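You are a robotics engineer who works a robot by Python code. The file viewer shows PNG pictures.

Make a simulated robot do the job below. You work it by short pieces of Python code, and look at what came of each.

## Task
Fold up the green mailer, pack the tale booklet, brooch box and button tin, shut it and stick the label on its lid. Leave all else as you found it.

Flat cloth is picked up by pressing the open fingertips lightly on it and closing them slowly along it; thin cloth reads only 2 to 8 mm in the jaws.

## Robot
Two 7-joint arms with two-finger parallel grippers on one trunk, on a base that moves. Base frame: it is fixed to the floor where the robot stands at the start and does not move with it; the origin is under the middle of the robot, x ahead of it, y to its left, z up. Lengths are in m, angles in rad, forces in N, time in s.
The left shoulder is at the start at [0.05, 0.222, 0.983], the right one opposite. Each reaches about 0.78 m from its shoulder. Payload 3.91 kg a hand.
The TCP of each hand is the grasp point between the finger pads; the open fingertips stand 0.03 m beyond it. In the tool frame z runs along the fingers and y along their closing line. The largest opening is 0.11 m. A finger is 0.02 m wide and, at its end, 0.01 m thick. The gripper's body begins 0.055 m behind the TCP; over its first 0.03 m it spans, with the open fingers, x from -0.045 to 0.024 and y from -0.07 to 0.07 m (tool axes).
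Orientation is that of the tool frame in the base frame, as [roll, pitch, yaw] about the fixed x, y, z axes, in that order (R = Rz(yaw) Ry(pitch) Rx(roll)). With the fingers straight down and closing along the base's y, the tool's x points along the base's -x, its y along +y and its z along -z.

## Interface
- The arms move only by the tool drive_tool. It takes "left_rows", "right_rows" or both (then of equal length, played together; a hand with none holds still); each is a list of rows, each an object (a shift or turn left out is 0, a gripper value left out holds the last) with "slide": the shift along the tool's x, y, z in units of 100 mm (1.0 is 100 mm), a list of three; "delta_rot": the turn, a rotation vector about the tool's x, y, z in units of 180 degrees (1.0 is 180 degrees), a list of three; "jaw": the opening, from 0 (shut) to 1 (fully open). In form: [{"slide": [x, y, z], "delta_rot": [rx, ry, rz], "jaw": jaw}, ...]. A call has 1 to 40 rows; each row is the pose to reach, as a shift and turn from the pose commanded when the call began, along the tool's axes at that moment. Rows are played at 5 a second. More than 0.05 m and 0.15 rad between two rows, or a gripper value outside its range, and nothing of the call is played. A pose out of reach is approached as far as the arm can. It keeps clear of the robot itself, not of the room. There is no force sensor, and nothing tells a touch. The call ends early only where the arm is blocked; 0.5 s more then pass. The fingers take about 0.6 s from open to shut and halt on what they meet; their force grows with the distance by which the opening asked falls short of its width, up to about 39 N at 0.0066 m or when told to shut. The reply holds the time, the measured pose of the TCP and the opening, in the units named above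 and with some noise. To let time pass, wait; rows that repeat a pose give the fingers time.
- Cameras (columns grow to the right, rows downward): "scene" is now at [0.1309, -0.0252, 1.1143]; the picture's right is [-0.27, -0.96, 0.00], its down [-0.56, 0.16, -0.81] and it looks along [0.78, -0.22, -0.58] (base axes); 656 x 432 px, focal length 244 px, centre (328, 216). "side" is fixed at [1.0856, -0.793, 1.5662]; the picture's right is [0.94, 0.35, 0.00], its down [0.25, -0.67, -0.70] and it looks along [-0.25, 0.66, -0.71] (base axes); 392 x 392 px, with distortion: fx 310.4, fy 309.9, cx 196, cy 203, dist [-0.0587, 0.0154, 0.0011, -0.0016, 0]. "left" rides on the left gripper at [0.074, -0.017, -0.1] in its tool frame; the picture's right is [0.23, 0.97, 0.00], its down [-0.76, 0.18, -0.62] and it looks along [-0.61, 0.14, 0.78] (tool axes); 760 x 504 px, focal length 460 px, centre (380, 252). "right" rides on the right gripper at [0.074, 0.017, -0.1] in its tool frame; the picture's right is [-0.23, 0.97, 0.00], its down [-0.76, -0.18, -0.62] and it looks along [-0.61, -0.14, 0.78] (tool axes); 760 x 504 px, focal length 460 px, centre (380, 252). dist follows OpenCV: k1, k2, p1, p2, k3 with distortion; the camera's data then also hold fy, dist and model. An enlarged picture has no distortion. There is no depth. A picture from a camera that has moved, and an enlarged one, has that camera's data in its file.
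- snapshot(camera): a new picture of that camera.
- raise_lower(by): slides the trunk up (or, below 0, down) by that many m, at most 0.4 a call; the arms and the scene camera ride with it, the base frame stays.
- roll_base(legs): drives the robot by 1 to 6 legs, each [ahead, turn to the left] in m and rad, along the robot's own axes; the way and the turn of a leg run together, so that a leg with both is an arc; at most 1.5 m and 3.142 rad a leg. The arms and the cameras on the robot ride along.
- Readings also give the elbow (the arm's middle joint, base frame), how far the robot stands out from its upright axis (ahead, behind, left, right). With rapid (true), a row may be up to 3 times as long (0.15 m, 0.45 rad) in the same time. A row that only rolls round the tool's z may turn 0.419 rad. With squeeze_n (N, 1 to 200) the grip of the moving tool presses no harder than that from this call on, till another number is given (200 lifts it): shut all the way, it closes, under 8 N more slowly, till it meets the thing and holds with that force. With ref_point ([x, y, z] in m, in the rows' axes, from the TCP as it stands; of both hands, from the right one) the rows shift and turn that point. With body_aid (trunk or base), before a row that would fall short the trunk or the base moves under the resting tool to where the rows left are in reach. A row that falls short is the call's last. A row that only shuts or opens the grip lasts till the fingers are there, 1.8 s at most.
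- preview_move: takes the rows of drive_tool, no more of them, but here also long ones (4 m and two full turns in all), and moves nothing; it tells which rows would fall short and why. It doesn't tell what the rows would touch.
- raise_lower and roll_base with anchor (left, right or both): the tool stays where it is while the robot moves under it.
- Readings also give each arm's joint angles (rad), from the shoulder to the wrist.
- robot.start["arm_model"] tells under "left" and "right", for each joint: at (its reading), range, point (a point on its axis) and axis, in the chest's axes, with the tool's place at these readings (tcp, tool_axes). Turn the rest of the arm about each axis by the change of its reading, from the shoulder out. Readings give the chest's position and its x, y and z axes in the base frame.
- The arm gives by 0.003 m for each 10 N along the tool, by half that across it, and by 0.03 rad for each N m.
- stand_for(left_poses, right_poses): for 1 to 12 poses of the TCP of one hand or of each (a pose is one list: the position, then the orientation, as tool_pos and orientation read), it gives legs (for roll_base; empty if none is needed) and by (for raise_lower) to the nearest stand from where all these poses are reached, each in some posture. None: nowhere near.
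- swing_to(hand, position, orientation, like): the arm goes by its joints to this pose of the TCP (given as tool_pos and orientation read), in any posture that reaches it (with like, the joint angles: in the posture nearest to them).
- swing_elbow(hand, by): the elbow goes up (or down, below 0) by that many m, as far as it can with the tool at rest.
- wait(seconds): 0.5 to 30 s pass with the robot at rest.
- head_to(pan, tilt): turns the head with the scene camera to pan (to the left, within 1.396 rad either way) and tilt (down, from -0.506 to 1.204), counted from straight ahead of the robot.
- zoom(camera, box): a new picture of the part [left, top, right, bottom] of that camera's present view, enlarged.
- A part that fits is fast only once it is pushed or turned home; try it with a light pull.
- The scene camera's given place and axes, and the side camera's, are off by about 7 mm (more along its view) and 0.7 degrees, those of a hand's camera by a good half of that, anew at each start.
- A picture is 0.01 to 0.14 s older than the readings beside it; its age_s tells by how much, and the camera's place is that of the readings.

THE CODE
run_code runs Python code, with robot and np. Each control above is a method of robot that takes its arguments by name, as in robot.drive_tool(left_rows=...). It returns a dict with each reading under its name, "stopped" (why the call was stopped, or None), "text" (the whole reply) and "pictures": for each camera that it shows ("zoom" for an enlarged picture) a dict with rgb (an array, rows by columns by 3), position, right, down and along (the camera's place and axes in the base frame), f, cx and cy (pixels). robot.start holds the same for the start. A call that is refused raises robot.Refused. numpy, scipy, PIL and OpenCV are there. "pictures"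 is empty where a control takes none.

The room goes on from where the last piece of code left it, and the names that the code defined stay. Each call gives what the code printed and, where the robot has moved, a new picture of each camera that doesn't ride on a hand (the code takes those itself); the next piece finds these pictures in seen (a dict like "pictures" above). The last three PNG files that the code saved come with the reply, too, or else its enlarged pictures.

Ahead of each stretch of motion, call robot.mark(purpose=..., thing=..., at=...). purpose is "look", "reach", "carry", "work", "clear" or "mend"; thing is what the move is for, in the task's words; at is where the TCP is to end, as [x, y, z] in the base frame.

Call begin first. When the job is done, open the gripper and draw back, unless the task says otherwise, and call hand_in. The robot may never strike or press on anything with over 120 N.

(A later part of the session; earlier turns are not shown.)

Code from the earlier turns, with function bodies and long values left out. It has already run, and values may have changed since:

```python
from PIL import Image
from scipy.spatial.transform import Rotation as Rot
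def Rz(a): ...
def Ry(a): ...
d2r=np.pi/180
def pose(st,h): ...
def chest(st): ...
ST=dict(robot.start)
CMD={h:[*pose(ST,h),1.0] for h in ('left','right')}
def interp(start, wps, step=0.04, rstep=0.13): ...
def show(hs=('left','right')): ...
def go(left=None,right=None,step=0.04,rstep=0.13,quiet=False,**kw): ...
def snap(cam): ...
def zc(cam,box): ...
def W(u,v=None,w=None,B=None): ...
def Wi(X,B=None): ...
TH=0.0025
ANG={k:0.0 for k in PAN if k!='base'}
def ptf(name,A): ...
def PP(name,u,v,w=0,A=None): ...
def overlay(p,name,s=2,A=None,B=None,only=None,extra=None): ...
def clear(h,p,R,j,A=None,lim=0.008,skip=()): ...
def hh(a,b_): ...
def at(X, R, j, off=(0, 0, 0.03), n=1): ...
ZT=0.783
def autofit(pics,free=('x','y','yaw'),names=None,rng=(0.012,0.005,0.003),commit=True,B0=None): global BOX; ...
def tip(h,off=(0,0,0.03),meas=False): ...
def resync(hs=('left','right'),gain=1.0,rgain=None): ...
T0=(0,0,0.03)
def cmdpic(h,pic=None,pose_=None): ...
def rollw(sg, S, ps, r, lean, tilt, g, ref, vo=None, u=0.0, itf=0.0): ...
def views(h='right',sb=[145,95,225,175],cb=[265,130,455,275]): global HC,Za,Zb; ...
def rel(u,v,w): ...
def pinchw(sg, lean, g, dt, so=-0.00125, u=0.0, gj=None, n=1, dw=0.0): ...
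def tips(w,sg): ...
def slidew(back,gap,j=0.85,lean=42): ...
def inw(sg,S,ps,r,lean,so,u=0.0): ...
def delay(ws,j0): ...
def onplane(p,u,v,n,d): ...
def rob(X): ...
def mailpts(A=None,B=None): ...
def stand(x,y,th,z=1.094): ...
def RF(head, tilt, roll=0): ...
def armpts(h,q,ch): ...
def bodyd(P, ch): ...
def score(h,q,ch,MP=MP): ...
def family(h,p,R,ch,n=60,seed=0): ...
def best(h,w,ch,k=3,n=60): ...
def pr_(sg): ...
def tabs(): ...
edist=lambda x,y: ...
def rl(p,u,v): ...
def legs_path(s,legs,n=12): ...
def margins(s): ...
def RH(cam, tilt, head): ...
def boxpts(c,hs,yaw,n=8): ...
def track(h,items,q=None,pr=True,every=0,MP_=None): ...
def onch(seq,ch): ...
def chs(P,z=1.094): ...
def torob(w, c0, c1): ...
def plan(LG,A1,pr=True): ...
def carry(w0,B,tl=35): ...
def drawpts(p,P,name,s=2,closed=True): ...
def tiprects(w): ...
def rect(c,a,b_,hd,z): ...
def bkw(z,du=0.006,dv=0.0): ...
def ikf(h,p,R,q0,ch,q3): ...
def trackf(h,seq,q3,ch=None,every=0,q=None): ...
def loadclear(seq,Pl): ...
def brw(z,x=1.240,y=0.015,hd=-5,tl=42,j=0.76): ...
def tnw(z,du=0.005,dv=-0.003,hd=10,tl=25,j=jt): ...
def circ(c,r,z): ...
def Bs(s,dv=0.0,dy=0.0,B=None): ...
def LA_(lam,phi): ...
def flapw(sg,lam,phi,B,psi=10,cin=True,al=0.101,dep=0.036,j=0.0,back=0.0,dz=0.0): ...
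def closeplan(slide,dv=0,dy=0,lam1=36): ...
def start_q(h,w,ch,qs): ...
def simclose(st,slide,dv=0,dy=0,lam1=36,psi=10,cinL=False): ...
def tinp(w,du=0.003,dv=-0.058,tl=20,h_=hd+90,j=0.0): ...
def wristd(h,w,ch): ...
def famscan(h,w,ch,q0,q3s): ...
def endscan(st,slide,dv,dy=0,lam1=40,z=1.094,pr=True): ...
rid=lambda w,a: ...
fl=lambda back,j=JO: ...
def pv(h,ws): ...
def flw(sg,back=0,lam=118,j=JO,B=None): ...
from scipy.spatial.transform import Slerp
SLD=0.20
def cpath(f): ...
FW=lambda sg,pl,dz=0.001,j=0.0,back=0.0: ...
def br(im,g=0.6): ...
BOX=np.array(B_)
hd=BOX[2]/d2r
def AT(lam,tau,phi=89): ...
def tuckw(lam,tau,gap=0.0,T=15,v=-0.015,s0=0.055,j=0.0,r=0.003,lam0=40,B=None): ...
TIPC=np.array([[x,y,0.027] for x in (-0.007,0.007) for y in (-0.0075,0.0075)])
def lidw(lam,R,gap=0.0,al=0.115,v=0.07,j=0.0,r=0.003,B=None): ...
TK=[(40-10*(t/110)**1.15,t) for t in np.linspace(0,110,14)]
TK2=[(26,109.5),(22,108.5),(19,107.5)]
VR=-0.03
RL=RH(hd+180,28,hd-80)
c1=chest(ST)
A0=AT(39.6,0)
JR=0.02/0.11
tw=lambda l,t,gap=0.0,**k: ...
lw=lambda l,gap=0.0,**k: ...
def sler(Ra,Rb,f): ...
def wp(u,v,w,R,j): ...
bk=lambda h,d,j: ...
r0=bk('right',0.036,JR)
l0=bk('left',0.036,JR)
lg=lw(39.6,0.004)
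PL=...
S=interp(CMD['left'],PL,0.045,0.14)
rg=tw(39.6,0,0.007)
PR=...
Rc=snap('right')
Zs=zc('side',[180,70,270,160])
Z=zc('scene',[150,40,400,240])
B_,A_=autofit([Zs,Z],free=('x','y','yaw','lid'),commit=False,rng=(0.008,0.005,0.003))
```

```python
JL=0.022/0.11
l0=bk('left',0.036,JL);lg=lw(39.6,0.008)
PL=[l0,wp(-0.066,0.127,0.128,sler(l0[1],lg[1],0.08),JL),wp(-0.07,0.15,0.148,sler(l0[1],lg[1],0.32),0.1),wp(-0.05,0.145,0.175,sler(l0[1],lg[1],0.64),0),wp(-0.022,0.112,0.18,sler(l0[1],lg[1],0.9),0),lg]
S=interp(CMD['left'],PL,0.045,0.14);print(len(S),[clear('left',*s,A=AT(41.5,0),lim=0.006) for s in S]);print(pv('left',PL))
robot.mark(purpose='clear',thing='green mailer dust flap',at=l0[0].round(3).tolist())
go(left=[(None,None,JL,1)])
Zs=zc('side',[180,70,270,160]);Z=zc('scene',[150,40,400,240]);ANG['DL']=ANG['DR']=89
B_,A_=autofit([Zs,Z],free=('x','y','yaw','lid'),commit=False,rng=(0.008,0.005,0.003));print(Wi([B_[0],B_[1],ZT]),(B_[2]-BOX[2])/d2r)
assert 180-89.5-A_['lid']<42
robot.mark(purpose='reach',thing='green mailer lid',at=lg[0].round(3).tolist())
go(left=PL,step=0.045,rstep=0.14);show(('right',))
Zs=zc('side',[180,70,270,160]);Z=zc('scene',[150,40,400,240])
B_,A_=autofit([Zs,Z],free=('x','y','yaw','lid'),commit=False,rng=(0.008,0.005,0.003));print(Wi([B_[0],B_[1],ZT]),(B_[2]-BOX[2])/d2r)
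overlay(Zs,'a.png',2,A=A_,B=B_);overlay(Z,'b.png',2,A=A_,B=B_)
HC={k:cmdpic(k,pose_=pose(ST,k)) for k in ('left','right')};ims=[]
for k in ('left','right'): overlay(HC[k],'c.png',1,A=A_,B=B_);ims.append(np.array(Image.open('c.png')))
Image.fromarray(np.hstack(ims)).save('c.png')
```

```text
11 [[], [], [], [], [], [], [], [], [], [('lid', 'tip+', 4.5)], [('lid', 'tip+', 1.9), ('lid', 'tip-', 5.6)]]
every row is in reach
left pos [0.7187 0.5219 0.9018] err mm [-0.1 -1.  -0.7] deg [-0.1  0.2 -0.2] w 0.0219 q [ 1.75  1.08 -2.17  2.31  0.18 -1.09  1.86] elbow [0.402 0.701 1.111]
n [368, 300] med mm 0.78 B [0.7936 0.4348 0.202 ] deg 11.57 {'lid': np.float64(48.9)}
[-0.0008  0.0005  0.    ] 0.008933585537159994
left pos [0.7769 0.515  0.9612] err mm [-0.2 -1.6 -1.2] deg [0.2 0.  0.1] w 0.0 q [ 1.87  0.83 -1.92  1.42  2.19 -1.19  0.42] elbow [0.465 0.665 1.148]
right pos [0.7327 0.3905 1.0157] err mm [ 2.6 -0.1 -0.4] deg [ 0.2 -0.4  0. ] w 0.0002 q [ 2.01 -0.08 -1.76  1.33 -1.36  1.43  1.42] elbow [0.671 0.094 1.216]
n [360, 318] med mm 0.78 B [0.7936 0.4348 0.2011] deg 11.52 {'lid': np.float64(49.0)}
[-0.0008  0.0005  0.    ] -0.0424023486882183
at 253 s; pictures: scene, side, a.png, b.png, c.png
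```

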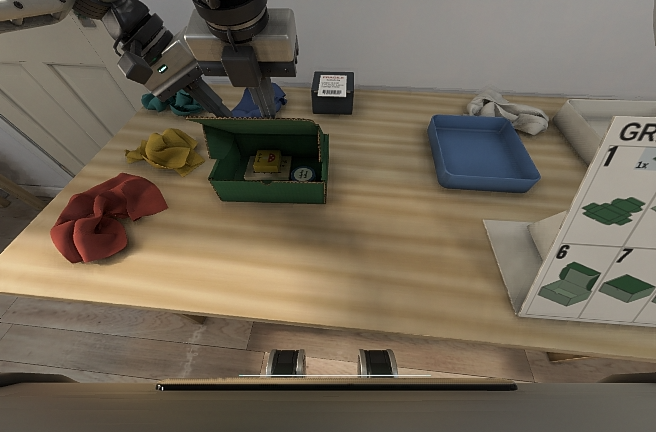

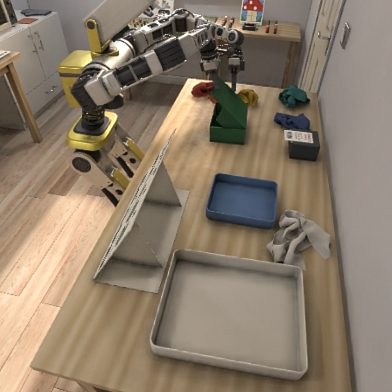

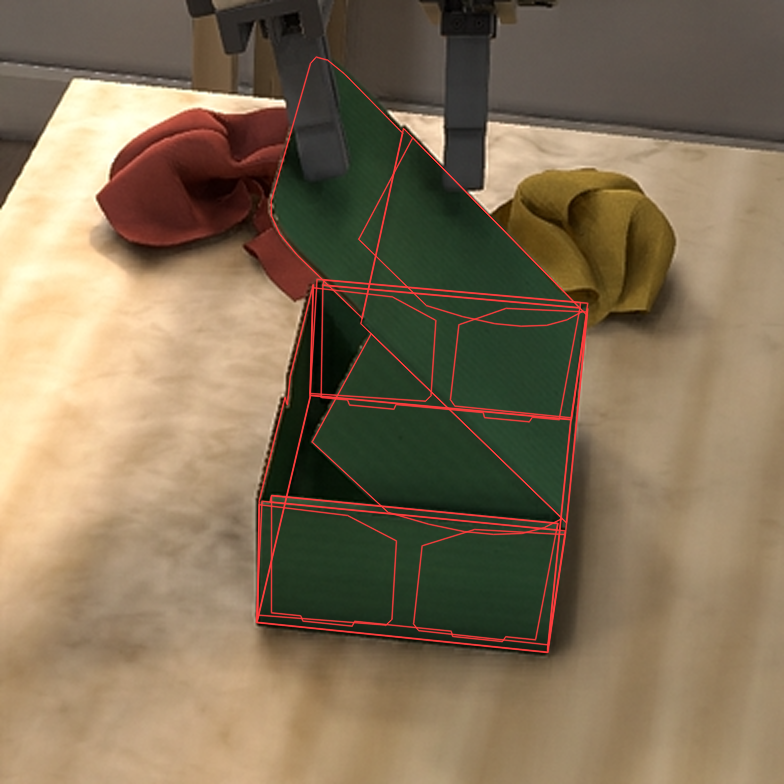

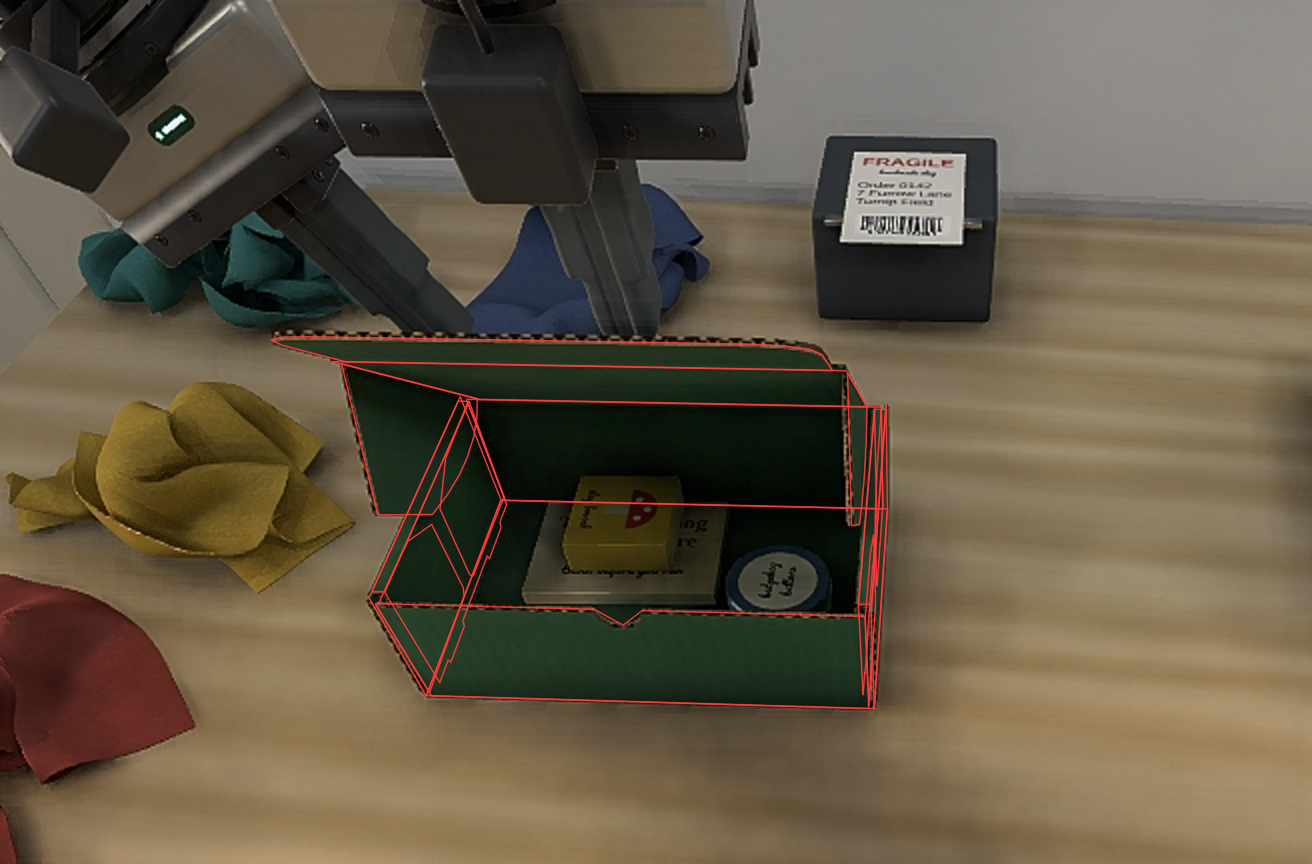

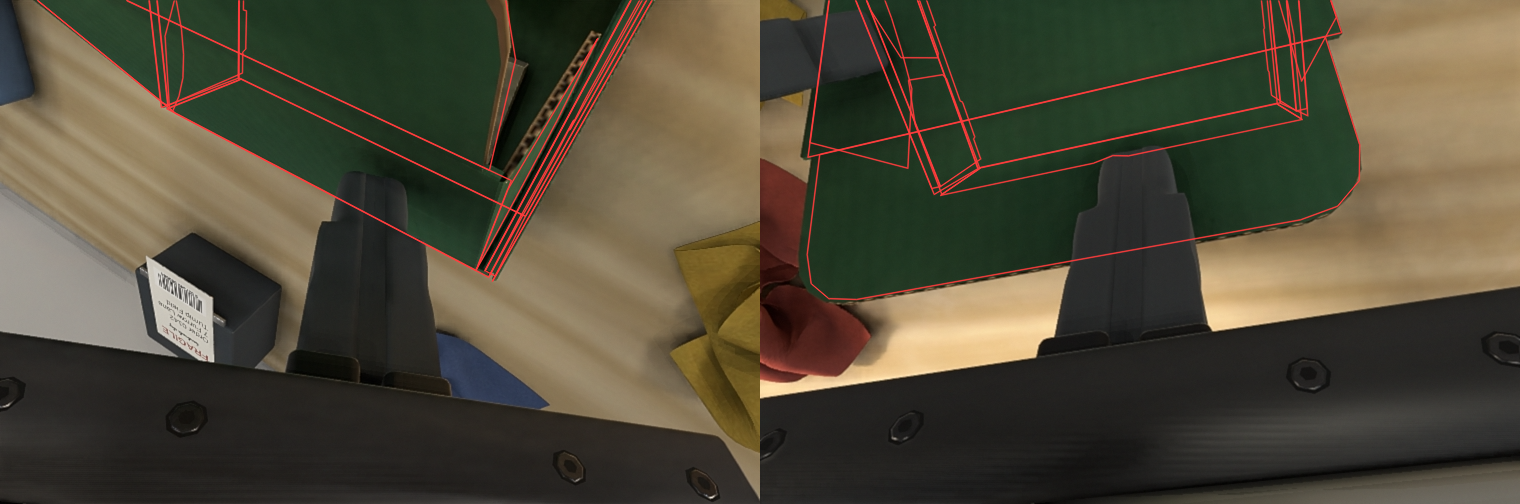

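```python
BOX=np.array(B_);ANG['lid']=A_['lid'];hd=BOX[2]/d2r
resync(gain=0.9)
def tw2(lam,tau,gap=0.0,T=15,v=VR,xe=-0.003,r=0.003,ds=0.0):
    al=(tau-lam-T)*d2r;Rk,t=ptf('tuck',AT(lam,tau));R=RF(hd,T)
    if al<0: return at(W(Rk@[0.3552-ds,v,-TH]+t)-R[:,2]*gap,R,0.0,(xe,0,0.03))
    return at(W(Rk@[0.3552-(0.007-xe)-r*al-ds,v,-TH-r-gap]+t),R,0.0,(0.007,0,0.027))
LAM=lambda t:42-12*(t/110)**1.1
GL=lambda t:float(np.interp(t,[0,45,75],[0.003,0.002,-0.001]))
TA=np.linspace(0,110,16)
print('now',tip('right').round(4),tip('left').round(4))
for t in TA:
    l=LAM(t);wr=tw2(l,t);wl=lw(l,GL(t));A=AT(l,t);e=PP('tuck',0.3552,0,-TH,A)
    print('%.1f %.0f tip u %.4f w %.4f'%(l,t,e[0],e[2]),'R',Wi(wr[0]+wr[1]@np.array(T0)).round(4),[c for c in clear('right',*wr[:3],A=A,lim=0.008) if '+' in c[1]],Wi(wl[0]+wl[1]@np.array(T0)).round(4),hh(wl[:3],wr[:3]))
p=HC['right'];pm,Rm=pose(ST,'right');Rk,t=ptf('tuck',AT(41.5,0));print('edge in tool',((W(Rk@[0.3552,VR,-TH]+t)-pm)@Rm).round(4))
```

```text
left resync [-0.1 -1.2 -1.3] [0.21 0.02 0.05]
right resync [ 3.1 -0.6 -0.8] [ 0.15 -0.45  0.13]
now [-0.0605 -0.0316  0.2035] [0.0024 0.0686 0.1517]
42.0 0 tip u -0.0798 w 0.2103 R [-0.0769 -0.03    0.2111] [('tuck', 'tip+', -0.6)] [0.0021 0.0701 0.1525] (52.3, 'rail')
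41.4 7 tip u -0.0865 w 0.2022 R [-0.0836 -0.03    0.203 ] [('tuck', 'tip+', -0.4)] [0.0011 0.0701 0.1515] (54.4, 'rail')
40.7 15 tip u -0.0923 w 0.1931 R [-0.0894 -0.03    0.1939] [('tuck', 'tip+', -0.3)] [0.     0.0701 0.1504] (55.0, 'rail')
40.0 22 tip u -0.0971 w 0.1833 R [-0.0942 -0.03    0.1841] [('tuck', 'tip+', -0.2)] [-0.0011  0.0701  0.1492] (54.2, 'rail')
39.2 29 tip u -0.1007 w 0.1730 R [-0.0978 -0.03    0.1738] [('tuck', 'tip+', -0.1)] [-0.0023  0.0701  0.1479] (54.0, 'body')
38.4 37 tip u -0.1030 w 0.1624 R [-0.1001 -0.03    0.1632] [('tuck', 'tip+', -0.1)] [-0.0034  0.0701  0.1466] (52.4, 'body')
37.6 44 tip u -0.1041 w 0.1516 R [-0.1012 -0.03    0.1524] [('tuck', 'tip+', -0.0)] [-0.0046  0.0701  0.1453] (52.1, 'body')
36.8 51 tip u -0.1038 w 0.1409 R [-0.1009 -0.03    0.1417] [('tuck', 'tip+', -0.0)] [-0.006   0.0701  0.1435] (52.1, 'body')
36.0 59 tip u -0.1023 w 0.1305 R [-0.0998 -0.03    0.1325] [('tuck', 'tip+', 0.1)] [-0.0075  0.0701  0.1417] (52.1, 'body')
35.2 66 tip u -0.0995 w 0.1204 R [-0.0978 -0.03    0.1239] [('tuck', 'tip+', 0.1)] [-0.0089  0.0701  0.1398] (52.1, 'body')
34.3 73 tip u -0.0956 w 0.1110 R [-0.0947 -0.03    0.1157] [('tuck', 'tip+', 0.1)] [-0.0104  0.0701  0.1378] (52.1, 'body')
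33.5 81 tip u -0.0906 w 0.1024 R [-0.0909 -0.03    0.1083] [('tuck', 'tip+', 0.1)] [-0.0115  0.0701  0.1363] (51.4, 'body')
32.6 88 tip u -0.0847 w 0.0946 R [-0.0863 -0.03    0.1016] [('tuck', 'tip+', -0.0)] [-0.0124  0.0701  0.1349] (47.7, 'body')
31.7 95 tip u -0.0780 w 0.0879 R [-0.0811 -0.03    0.0958] [('tuck', 'tip+', -0.1)] [-0.0134  0.0701  0.1334] (43.4, 'body')
30.9 103 tip u -0.0707 w 0.0823 R [-0.0755 -0.03    0.0909] [('tuck', 'tip+', -0.2)] [-0.0143  0.0701  0.1319] (38.6, 'body')
30.0 110 tip u -0.0629 w 0.0780 R [-0.0695 -0.03    0.087 ] [('tuck', 'tip+', -0.4)] [-0.0153  0.0701  0.1305] (33.5, 'body')
edge in tool [-0.0183 -0.0012  0.0196]
at 253 s; pictures: none, as the robot has not moved
```

```python
RT=RF(hd,15)
robot.mark(purpose='work',thing='green mailer tuck flap',at=tw2(30,110)[0].round(3).tolist())
Rr=[wp(-0.0685,VR,0.2145,RT,0),tw2(42.2,0,0.001)]+[tw2(LAM(t),t) for t in TA[1:7]]
Ll=[lw(42,0.003),lw(42,0.003)]+[lw(LAM(t),GL(t)) for t in TA[1:7]]
go(left=Ll,right=Rr)
def tlook(l,t,free=('x','y','yaw','lid','tuck')):
    global Zs,Z,B_,A_,HC
    ANG.update(AT(l,t))
    Zs=zc('side',[190,80,265,155]);Z=zc('scene',[170,70,370,220])
    B_,A_=autofit([Zs,Z],free=free,commit=False,rng=(0.012,0.008,0.005,0.003));print('box shift',Wi([B_[0],B_[1],ZT]),(B_[2]-BOX[2])/d2r,'lam',180-A_['B']-A_['lid'])
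    overlay(Zs,'a.png',2,A=A_,B=B_,only=('lid','tuck','F','SR'));overlay(Z,'b.png',2,A=A_,B=B_,only=('lid','tuck','F'))
    HC={k:cmdpic(k,pose_=pose(ST,k)) for k in ('left','right')};Image.fromarray(np.hstack([br(HC[k]['rgb'],0.7) for k in ('left','right')])).save('c.png')
tlook(LAM(44),44)
```

```text
left pos [0.7715 0.5164 0.9552] err mm [1.5 0.8 0.4] deg [-0.2 -0.1  0.2] w 0.0 q [ 1.86  0.85 -1.91  1.46  2.18 -1.17  0.42] elbow [0.459 0.672 1.148]
right pos [0.6907 0.3847 0.964 ] err mm [-2.2  1.1 -0.4] deg [ 0.  -0.1  0.1] w 0.0002 q [ 1.97 -0.08 -1.8   1.52 -1.42  1.35  1.61] elbow [0.676 0.091 1.205]
n [253, 341] med mm 0.91 B [0.8053 0.4392 0.2099] deg 12.03 {'lid': np.float64(54.6), 'tuck': np.float64(51.7)}
box shift [0.0123 0.002  0.    ] 0.5024966257047934 lam 35.91573696989635
at 255 s; pictures: scene, side, a.png, b.png, c.png
```

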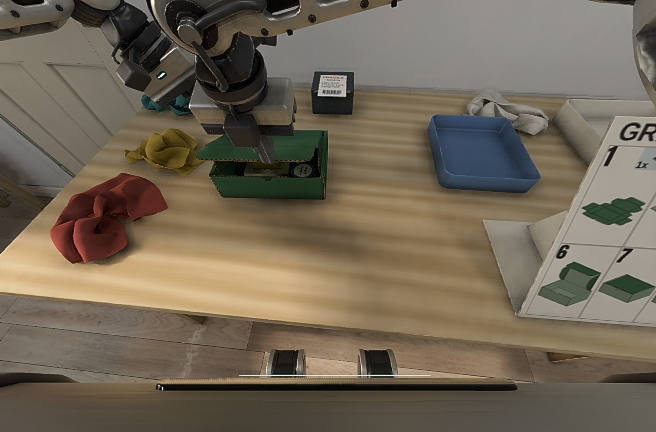

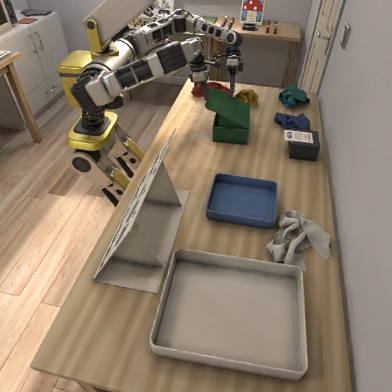

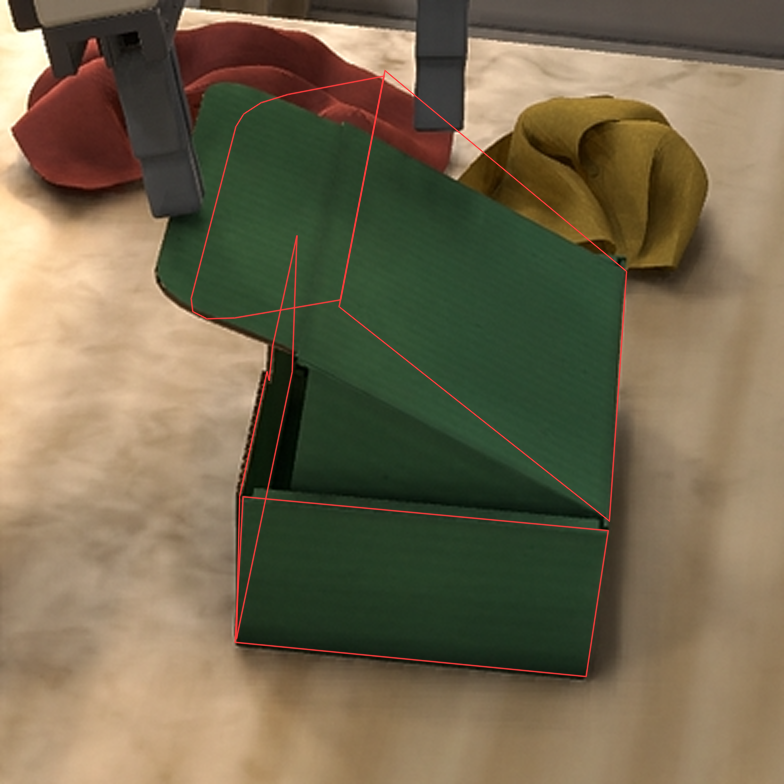

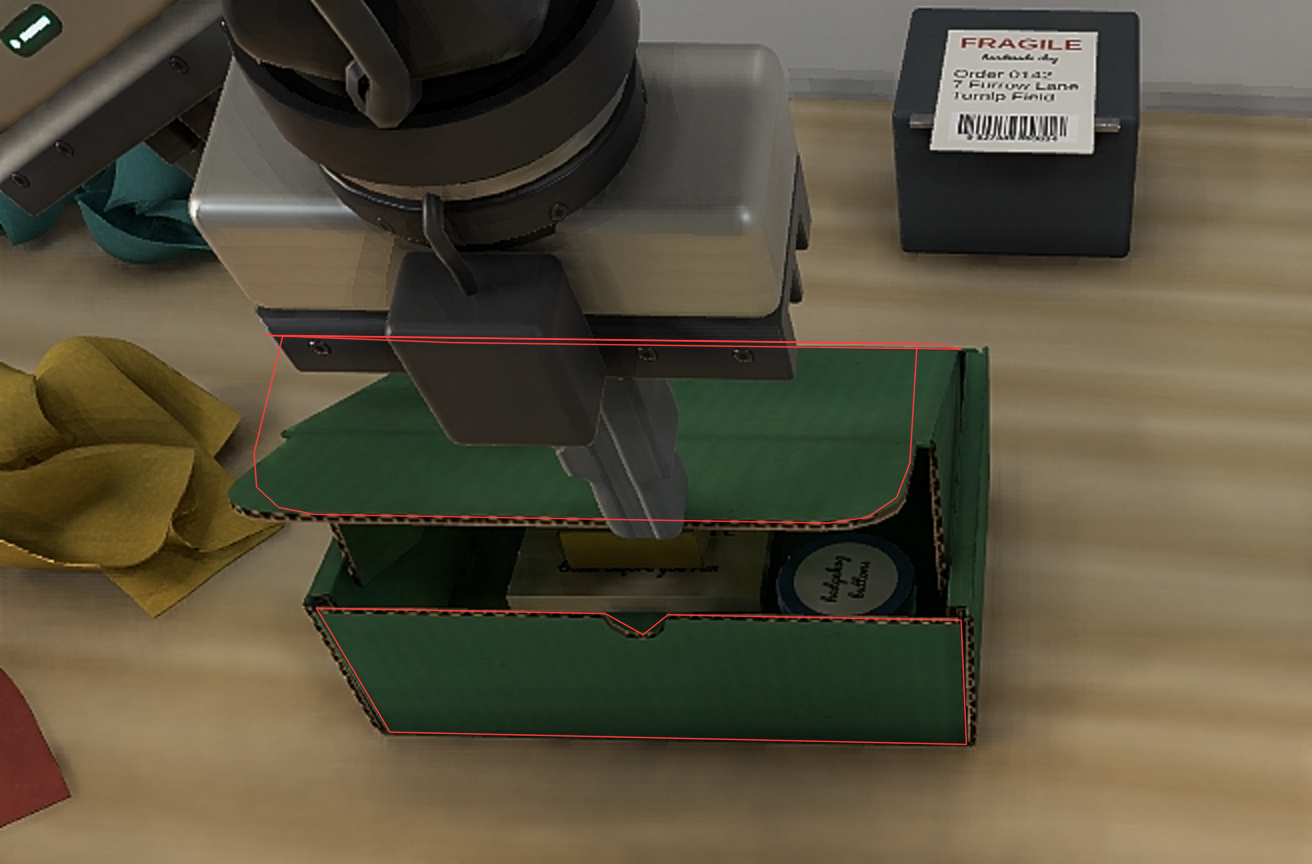

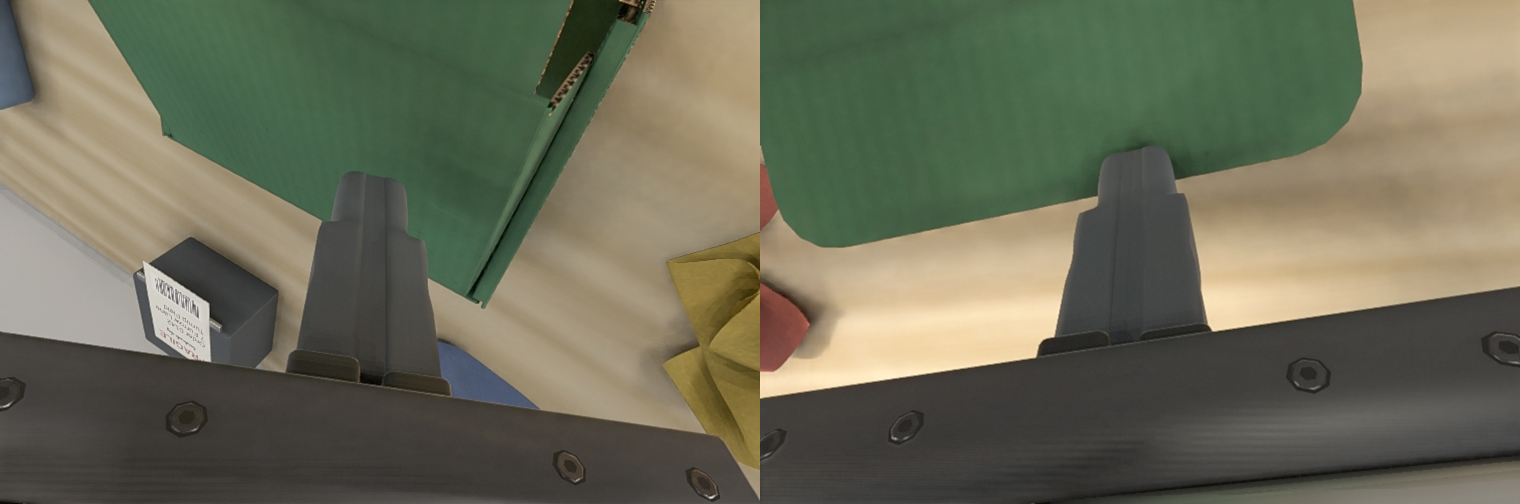

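```python
BOX=np.array(B_);tlook(25,8)
Zs=zc('side',[190,80,265,155]);Z=zc('scene',[170,70,370,220])
B_,A_=autofit([Zs,Z,HC['right'],HC['left']],free=('x','y','yaw','lid','tuck'),commit=False,rng=(0.008,0.005,0.003));print(180-A_['B']-A_['lid'])
BOX=np.array(B_);ANG.update(A_);hd=BOX[2]/d2r
pm,Rm=pose(ST,'right');Rk,t=ptf('tuck',ANG);print('edge in tool',((W(Rk@[0.3552,VR,-TH]+t)-pm)@Rm).round(4),tip('right',meas=True).round(4),tip('right').round(4),tip('left',meas=True).round(4))
```

```text
n [312, 331] med mm 0.83 B [0.8051 0.4394 0.2098] deg 12.02 {'lid': np.float64(66.5), 'tuck': np.float64(5.2)}
box shift [-0.0002  0.0003  0.    ] -0.003744692603511115 lam 23.965139964967676
n [311, 317, 27, 147] med mm 0.89 B [0.8051 0.4399 0.2099] deg 12.02 {'lid': np.float64(66.8), 'tuck': np.float64(4.2)}
23.691231766998158
edge in tool [-0.0031 -0.0002  0.0313] [-0.1156 -0.0302  0.152 ] [-0.1137 -0.0318  0.1524] [-0.0145  0.0678  0.1458]
at 255 s; pictures: a.png, b.png, c.png
```

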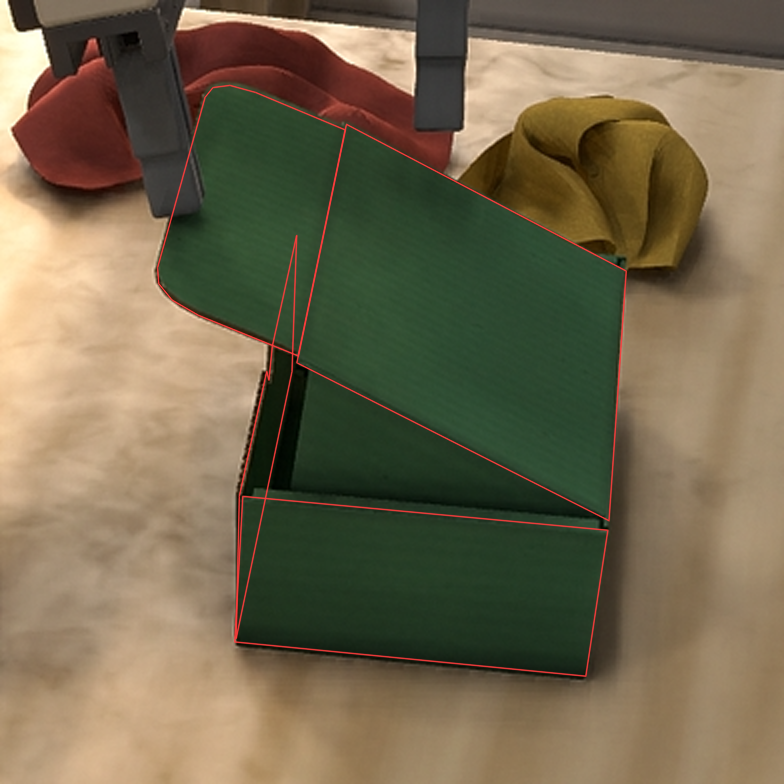

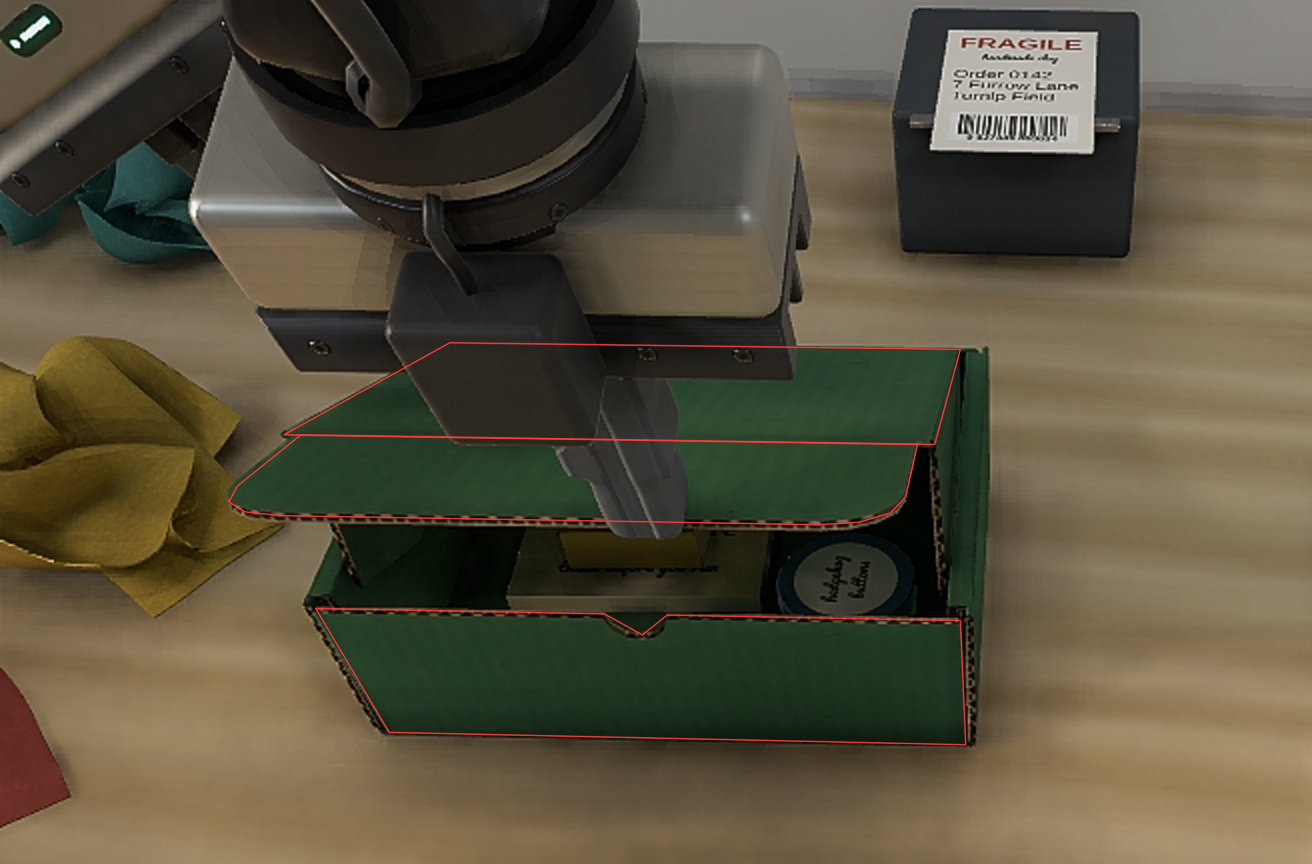

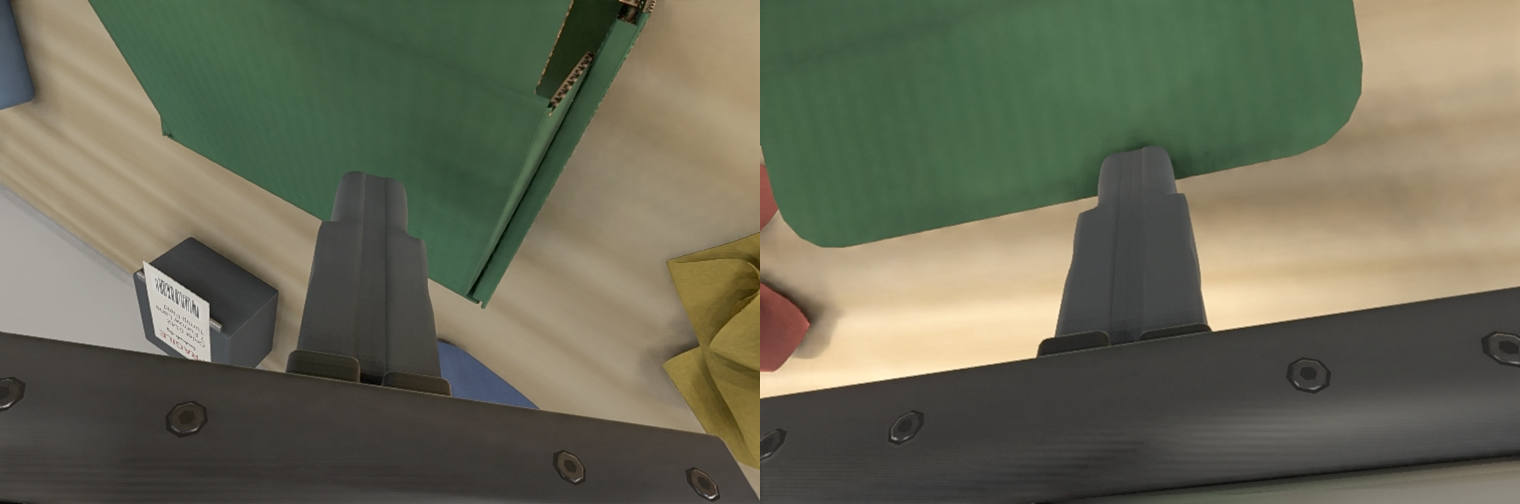

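```python
c1=chest(ST);print('hinge outer',PP('B',0.145,0,-TH).round(4),PP('lid',0.145,0,-TH,AT(30,0)).round(4),PP('B',0.075,0,-TH).round(4))
def bstop(v,beta,lean,gap=0.0,j=0.0,zc_=0.012,dz=0.0):
    R=Rz(BOX[2])@Ry(-beta*d2r)@Rz(-BOX[2])@RH(hd+180,lean,hd-90)
    return at(W(0.0768+gap,v,0.0698+dz),R,j,(0.0102,0,zc_))
def TT(t): return float(np.interp(t,[0,35,110],[38,38,8]))
def LAM(t): return 33-2.5*t/110
TA=np.array([3,10,17,24,31,38,46,54,62,70,78,86,94,102,110])
for v,beta,lean in ((0.04,14,28),(0.05,14,28),(0.05,10,32),(0.06,12,28),(0.04,8,35),(0.06,18,30)):
    w=bstop(v,beta,lean);cs=[c for l,t in ((35,3),(31,110)) for c in clear('left',*w[:3],A=AT(l,t),lim=0.015) if c[1][:3] not in('tip','fin')]
    print(v,beta,lean,'d %.3f'%wristd('left',w,c1),cs,min(hh(w[:3],tw2(LAM(t),t,T=TT(t))[:3]) for t in TA),hh(w[:3],tw2(22,108,T=8)[:3]),pv('left',[w])[:60])
```

```text
hinge outer [0.0769 0.     0.0687] [0.0762 0.     0.0698] [ 0.0762  0.     -0.0013]
0.04 14 28 d 0.536 [('lid', 'rail', 14.4), ('lid', 'cam', -9.4), ('tuck', 'cam', 0.8), ('DL', 'rail', 14.4), ('DL', 'cam', 0.9), ('lid', 'cam', -2.7), ('tuck', 'cam', 8.2), ('DL', 'cam', 5.4)] (31.0, 'rail') (26.9, 'rail') every row is in reach
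0.05 14 28 d 0.538 [('lid', 'cam', -9.4), ('tuck', 'cam', 0.8), ('DL', 'cam', -6.5), ('lid', 'cam', -2.7), ('tuck', 'cam', 8.2), ('DL', 'cam', -2.2)] (39.8, 'rail') (34.6, 'rail') every row is in reach
0.05 10 32 d 0.553 [('lid', 'cam', -4.9), ('tuck', 'cam', 8.2), ('DL', 'cam', -5.5), ('lid', 'cam', 0.7), ('DL', 'cam', 0.9)] (45.8, 'rail') (43.8, 'rail') every row is in reach
0.06 12 28 d 0.545 [('lid', 'cam', -5.4), ('tuck', 'cam', 4.6), ('DL', 'cam', -5.8), ('lid', 'cam', 0.6), ('tuck', 'cam', 11.7), ('DL', 'cam', 0.8)] (47.8, 'rail') (44.3, 'rail') every row is in reach
0.04 8 35 d 0.560 [('lid', 'rail', 13.9), ('lid', 'cam', -3.3), ('tuck', 'cam', 11.7), ('DL', 'rail', 13.9), ('DL', 'cam', -2.7), ('lid', 'cam', 2.2), ('DL', 'cam', 2.1)] (43.0, 'rail') (42.5, 'rail') every row is in reach
0.06 18 30 d 0.530 [('lid', 'cam', -14.4), ('tuck', 'cam', -7.0), ('DL', 'cam', -14.9), ('lid', 'cam', -8.5), ('tuck', 'cam', 0.9), ('DL', 'cam', -8.6)] (54.8, 'rail') (46.8, 'rail') every row is in reach
at 255 s; pictures: scene, side
```

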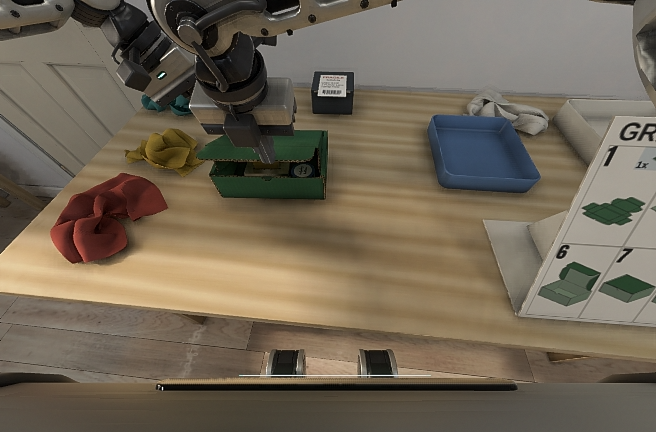

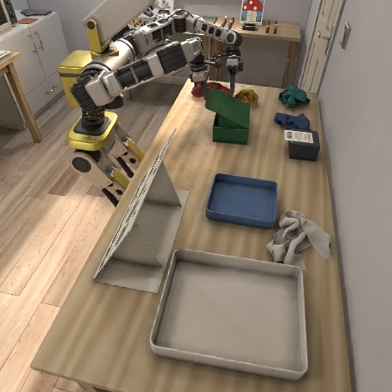

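```python
def bstop(v,beta,lean,ro=0,gap=0.0,j=0.0,zc_=0.012,dz=0.0):
    R=Rz(BOX[2])@Ry(-beta*d2r)@Rz(-BOX[2])@RH(hd+180,lean,hd-90)@Rz(ro*d2r)
    ev=Rz(BOX[2])[:,1];n=np.cross(R[:,2],ev);n/=np.linalg.norm(n);n*=-np.sign(n@Rz(BOX[2])[:,0]);nt=R.T@n
    c=np.array([0.008*np.sign(nt[0]),0.0085*np.sign(nt[1]) if abs(nt[1])>0.05 else 0,zc_])+0.002*nt
    return at(W(0.0768+gap,v,0.0692+dz),R,j,c)
for v,beta,lean,ro in ((0.04,14,28,30),(0.04,14,28,45),(0.04,14,35,35),(0.05,14,35,35),(0.04,12,40,30),(0.03,14,42,35),(0.05,12,35,25)):
    w=bstop(v,beta,lean,ro);cs=[c for l,t in ((35,3),(31,110)) for c in clear('left',*w[:3],A=AT(l,t),lim=0.02) if c[1][:3] not in('tip','fin')]
    print(v,beta,lean,ro,'camdir',(Rz(-BOX[2])@w[1][:,0]).round(2),'tip',Wi(w[0]+w[1]@np.array(T0)).round(3),'d %.3f'%wristd('left',w,c1),cs,min(hh(w[:3],tw2(LAM(t),t,T=TT(t))[:3]) for t in TA),hh(w[:3],tw2(22,108,T=8)[:3]),pv('left',[w])[:60])
```

```text
0.04 14 28 30 camdir [-0.78  0.44 -0.44] tip [0.094 0.035 0.055] d 0.540 [('lid', 'rail', 19.7), ('lid', 'cam', -8.3), ('tuck', 'cam', 14.3), ('DL', 'cam', -8.6), ('lid', 'cam', -6.1), ('tuck', 'cam', 13.9), ('DL', 'cam', -5.5)] (66.9, 'body') (66.4, 'cam') every row is in reach
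0.04 14 28 45 camdir [-0.61  0.62 -0.49] tip [0.094 0.032 0.057] d 0.540 [('lid', 'rail', 9.7), ('lid', 'body', 17.7), ('lid', 'cam', 1.1), ('DL', 'cam', 1.0), ('lid', 'rail', 15.6), ('lid', 'cam', 5.6), ('DL', 'cam', 5.6)] (66.1, 'cam') (59.6, 'cam') every row is in reach
0.04 14 35 35 camdir [-0.72  0.47 -0.52] tip [0.094 0.032 0.057] d 0.548 [('lid', 'rail', 15.8), ('lid', 'cam', -1.0), ('DL', 'cam', -1.5), ('lid', 'cam', 1.9), ('DL', 'cam', 1.9)] (75.6, 'rail') (73.1, 'cam') every row is in reach
0.05 14 35 35 camdir [-0.72  0.47 -0.52] tip [0.094 0.042 0.057] d 0.549 [('lid', 'rail', 15.8), ('lid', 'cam', 7.0), ('DL', 'cam', 7.0), ('lid', 'cam', 10.5), ('DL', 'cam', 10.5)] (81.5, 'rail') (80.5, 'rail') every row is in reach
0.04 12 40 30 camdir [-0.78  0.38 -0.49] tip [0.093 0.031 0.056] d 0.559 [('lid', 'cam', 0.7), ('DL', 'cam', 0.7), ('lid', 'cam', 3.6), ('DL', 'cam', 3.6)] (83.1, 'rail') (82.4, 'rail') every row is in reach
0.03 14 42 35 camdir [-0.7   0.43 -0.57] tip [0.093 0.02  0.058] d 0.555 [('lid', 'rail', 14.6), ('lid', 'cam', -3.5), ('DL', 'cam', -4.1), ('lid', 'cam', -1.5), ('DL', 'cam', -1.8)] (79.2, 'rail') (75.9, 'cam') every row is in reach
0.05 12 35 25 camdir [-0.84  0.35 -0.43] tip [0.093 0.043 0.055] d 0.555 [('lid', 'cam', 1.3), ('DL', 'cam', 1.4), ('lid', 'cam', 4.4), ('DL', 'cam', 4.4)] (82.8, 'rail') (83.7, 'rail') every row is in reach
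at 255 s; pictures: scene, side
```

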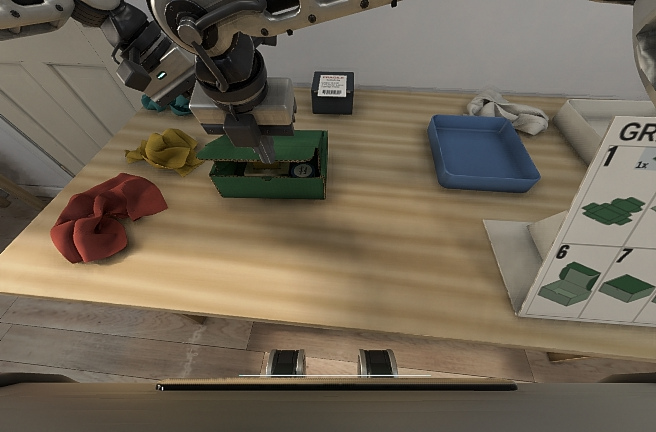

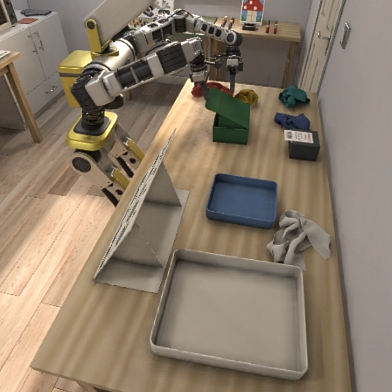

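```python
resync(gain=0.8)
BS=lambda gap,dz=0.0:bstop(0.05,12,35,50,gap,dz=dz)
bs=BS(-0.0005);Rl0=CMD['left'][1]
PL=[wp(0.035,0.068,0.14,sler(Rl0,bs[1],0.42),0),wp(0.08,0.058,0.108,sler(Rl0,bs[1],0.8),0),BS(0.005,0.012),BS(0.003),bs]
S=interp(CMD['left'],PL,0.045,0.14);print(len(S))
for s in S: print(Wi(s[0]+s[1]@np.array(T0)).round(3),clear('left',*s,A=AT(34,3),lim=0.012))
track('left',onch(S,c1),MP_=mailpts(AT(33,3)));print(pv('left',PL))
n=len(S);UP=[tw2(23.9+(33-23.9)*f,4,gap=0.0,T=15+23*f,v=-0.031) for f in np.linspace(0,1,n+1)[1:]]
print(tip('right').round(4),[Wi(w[0]+w[1]@np.array(T0)).round(4) for w in UP[:2]])
ARC=[tw2(LAM(t),t,T=TT(t),v=-0.031) for t in TA]
track('right',onch([w[:3] for w in UP+ARC],c1),MP_=mailpts(AT(33,3)));print(pv('right',UP+ARC))
print([(int(t),[c for c in clear('right',*w[:3],A=AT(LAM(t),t),lim=0.01) if '-' not in c[1] and c[:2]!=('tuck','tip+')]) for t,w in zip(TA,ARC)])
print(min(hh(a,b_[:3]) for a,b_ in zip(S,UP)),min(hh(bs[:3],w[:3]) for w in ARC))
```

```text
left resync [2.2 1.  0.8] [-0.19 -0.16  0.14]
right resync [-2.5  1.1 -0.9] [ 0.02 -0.04  0.07]
10
[0.002 0.068 0.144] [('lid', 'tip+', 10.0)]
[0.019 0.068 0.142] []
[0.035 0.068 0.14 ] []
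[0.05  0.065 0.129] []
[0.065 0.061 0.119] []
[0.08  0.058 0.108] []
[0.089 0.049 0.089] []
[0.098 0.039 0.07 ] [('B', 'tip-', 6.3), ('lid', 'tip-', 6.3)]
[0.096 0.039 0.058] [('B', 'tip+', 9.9), ('B', 'fin+', 9.9), ('B', 'tip-', 1.8), ('B', 'fin-', 4.5), ('lid', 'tip+', 9.9), ('lid', 'fin+', 9.9), ('lid', 'tip-', 1.8), ('lid', 'fin-', 3.4), ('lid', 'rail', 11.6)]
[0.093 0.039 0.058] [('B', 'tip+', 6.4), ('B', 'fin+', 6.6), ('B', 'tip-', -1.5), ('B', 'fin-', 3.7), ('lid', 'tip+', 6.4), ('lid', 'fin+', 6.7), ('lid', 'tip-', -1.4), ('lid', 'fin-', 2.0), ('lid', 'rail', 9.9)]
left 10 rows: ik -0.0001 arm-board 0.546 arm-mailer 0.073 body 0.227 lim 0.63 hand-mailer -0.000 hand-things 0.031 dq -0.18 
    q [ 1.47  0.52 -1.68  0.82  2.22 -1.11 -0.87] elbow [0.54  0.608 1.066]
every row is in reach
[-0.1154 -0.0305  0.1517] [array([-0.1136, -0.031 ,  0.1548]), array([-0.1123, -0.031 ,  0.158 ])]
right 25 rows: ik -0.0002 arm-board 0.120 arm-mailer 0.077 body 0.101 lim 0.24 hand-mailer -0.008 hand-things 0.201 dq -0.09 
    q [ 1.79 -0.12 -1.88  1.25 -1.39  1.3   1.37] elbow [0.686 0.108 1.153]
every row is in reach
[(3, []), (10, []), (17, []), (24, []), (31, []), (38, []), (46, []), (54, []), (62, []), (70, []), (78, []), (86, []), (94, []), (102, []), (110, [('tuck', 'fin+', 6.7)])]
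(65.9, 'body') (86.9, 'rail')
at 255 s; pictures: scene, side
```

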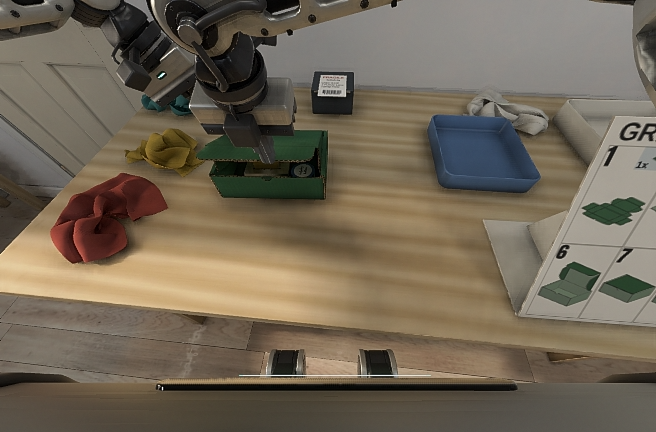

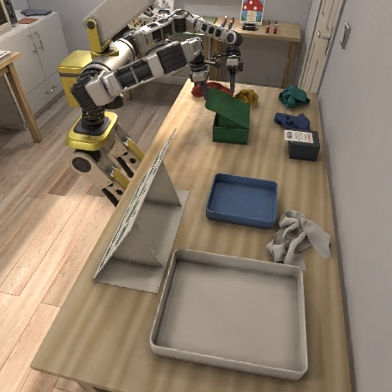

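```python
robot.mark(purpose='mend',thing='green mailer (back it from behind)',at=bs[0].round(3).tolist())
go(left=[s+(1,) for s in S],right=UP,step=0.05,rstep=0.148)
tlook(33,4)
pm,Rm=pose(ST,'right');Rk,t=ptf('tuck',A_);print('edge in tool',((W(Rk@[0.3552,VR,-TH]+t,B=B_)-pm)@Rm).round(4),tip('left',meas=True).round(4))
```

```text
left pos [0.8784 0.5138 0.8666] err mm [-0.5  0.5  1.6] deg [ 0. -0.  0.] w 0.0 q [ 1.48  0.52 -1.7   0.82  2.24 -1.11 -0.88] elbow [0.538 0.611 1.065]
right pos [0.6959 0.3857 0.9892] err mm [0.3 0.8 0.3] deg [-0.2  0.3 -0.3] w 0.0002 q [ 2.15 -0.13 -1.89  1.72 -1.68  1.3   1.91] elbow [0.647 0.101 1.247]
n [270, 328] med mm 0.85 B [0.8075 0.4399 0.216 ] deg 12.38 {'lid': np.float64(59.2), 'tuck': np.float64(-2.7)}
box shift [ 0.0024 -0.0005  0.    ] 0.352275942094286 lam 31.25183744430729
edge in tool [-0.0001  0.0007  0.0312] [0.0923 0.0398 0.0596]
at 258 s; pictures: scene, side, a.png, b.png, c.png
```

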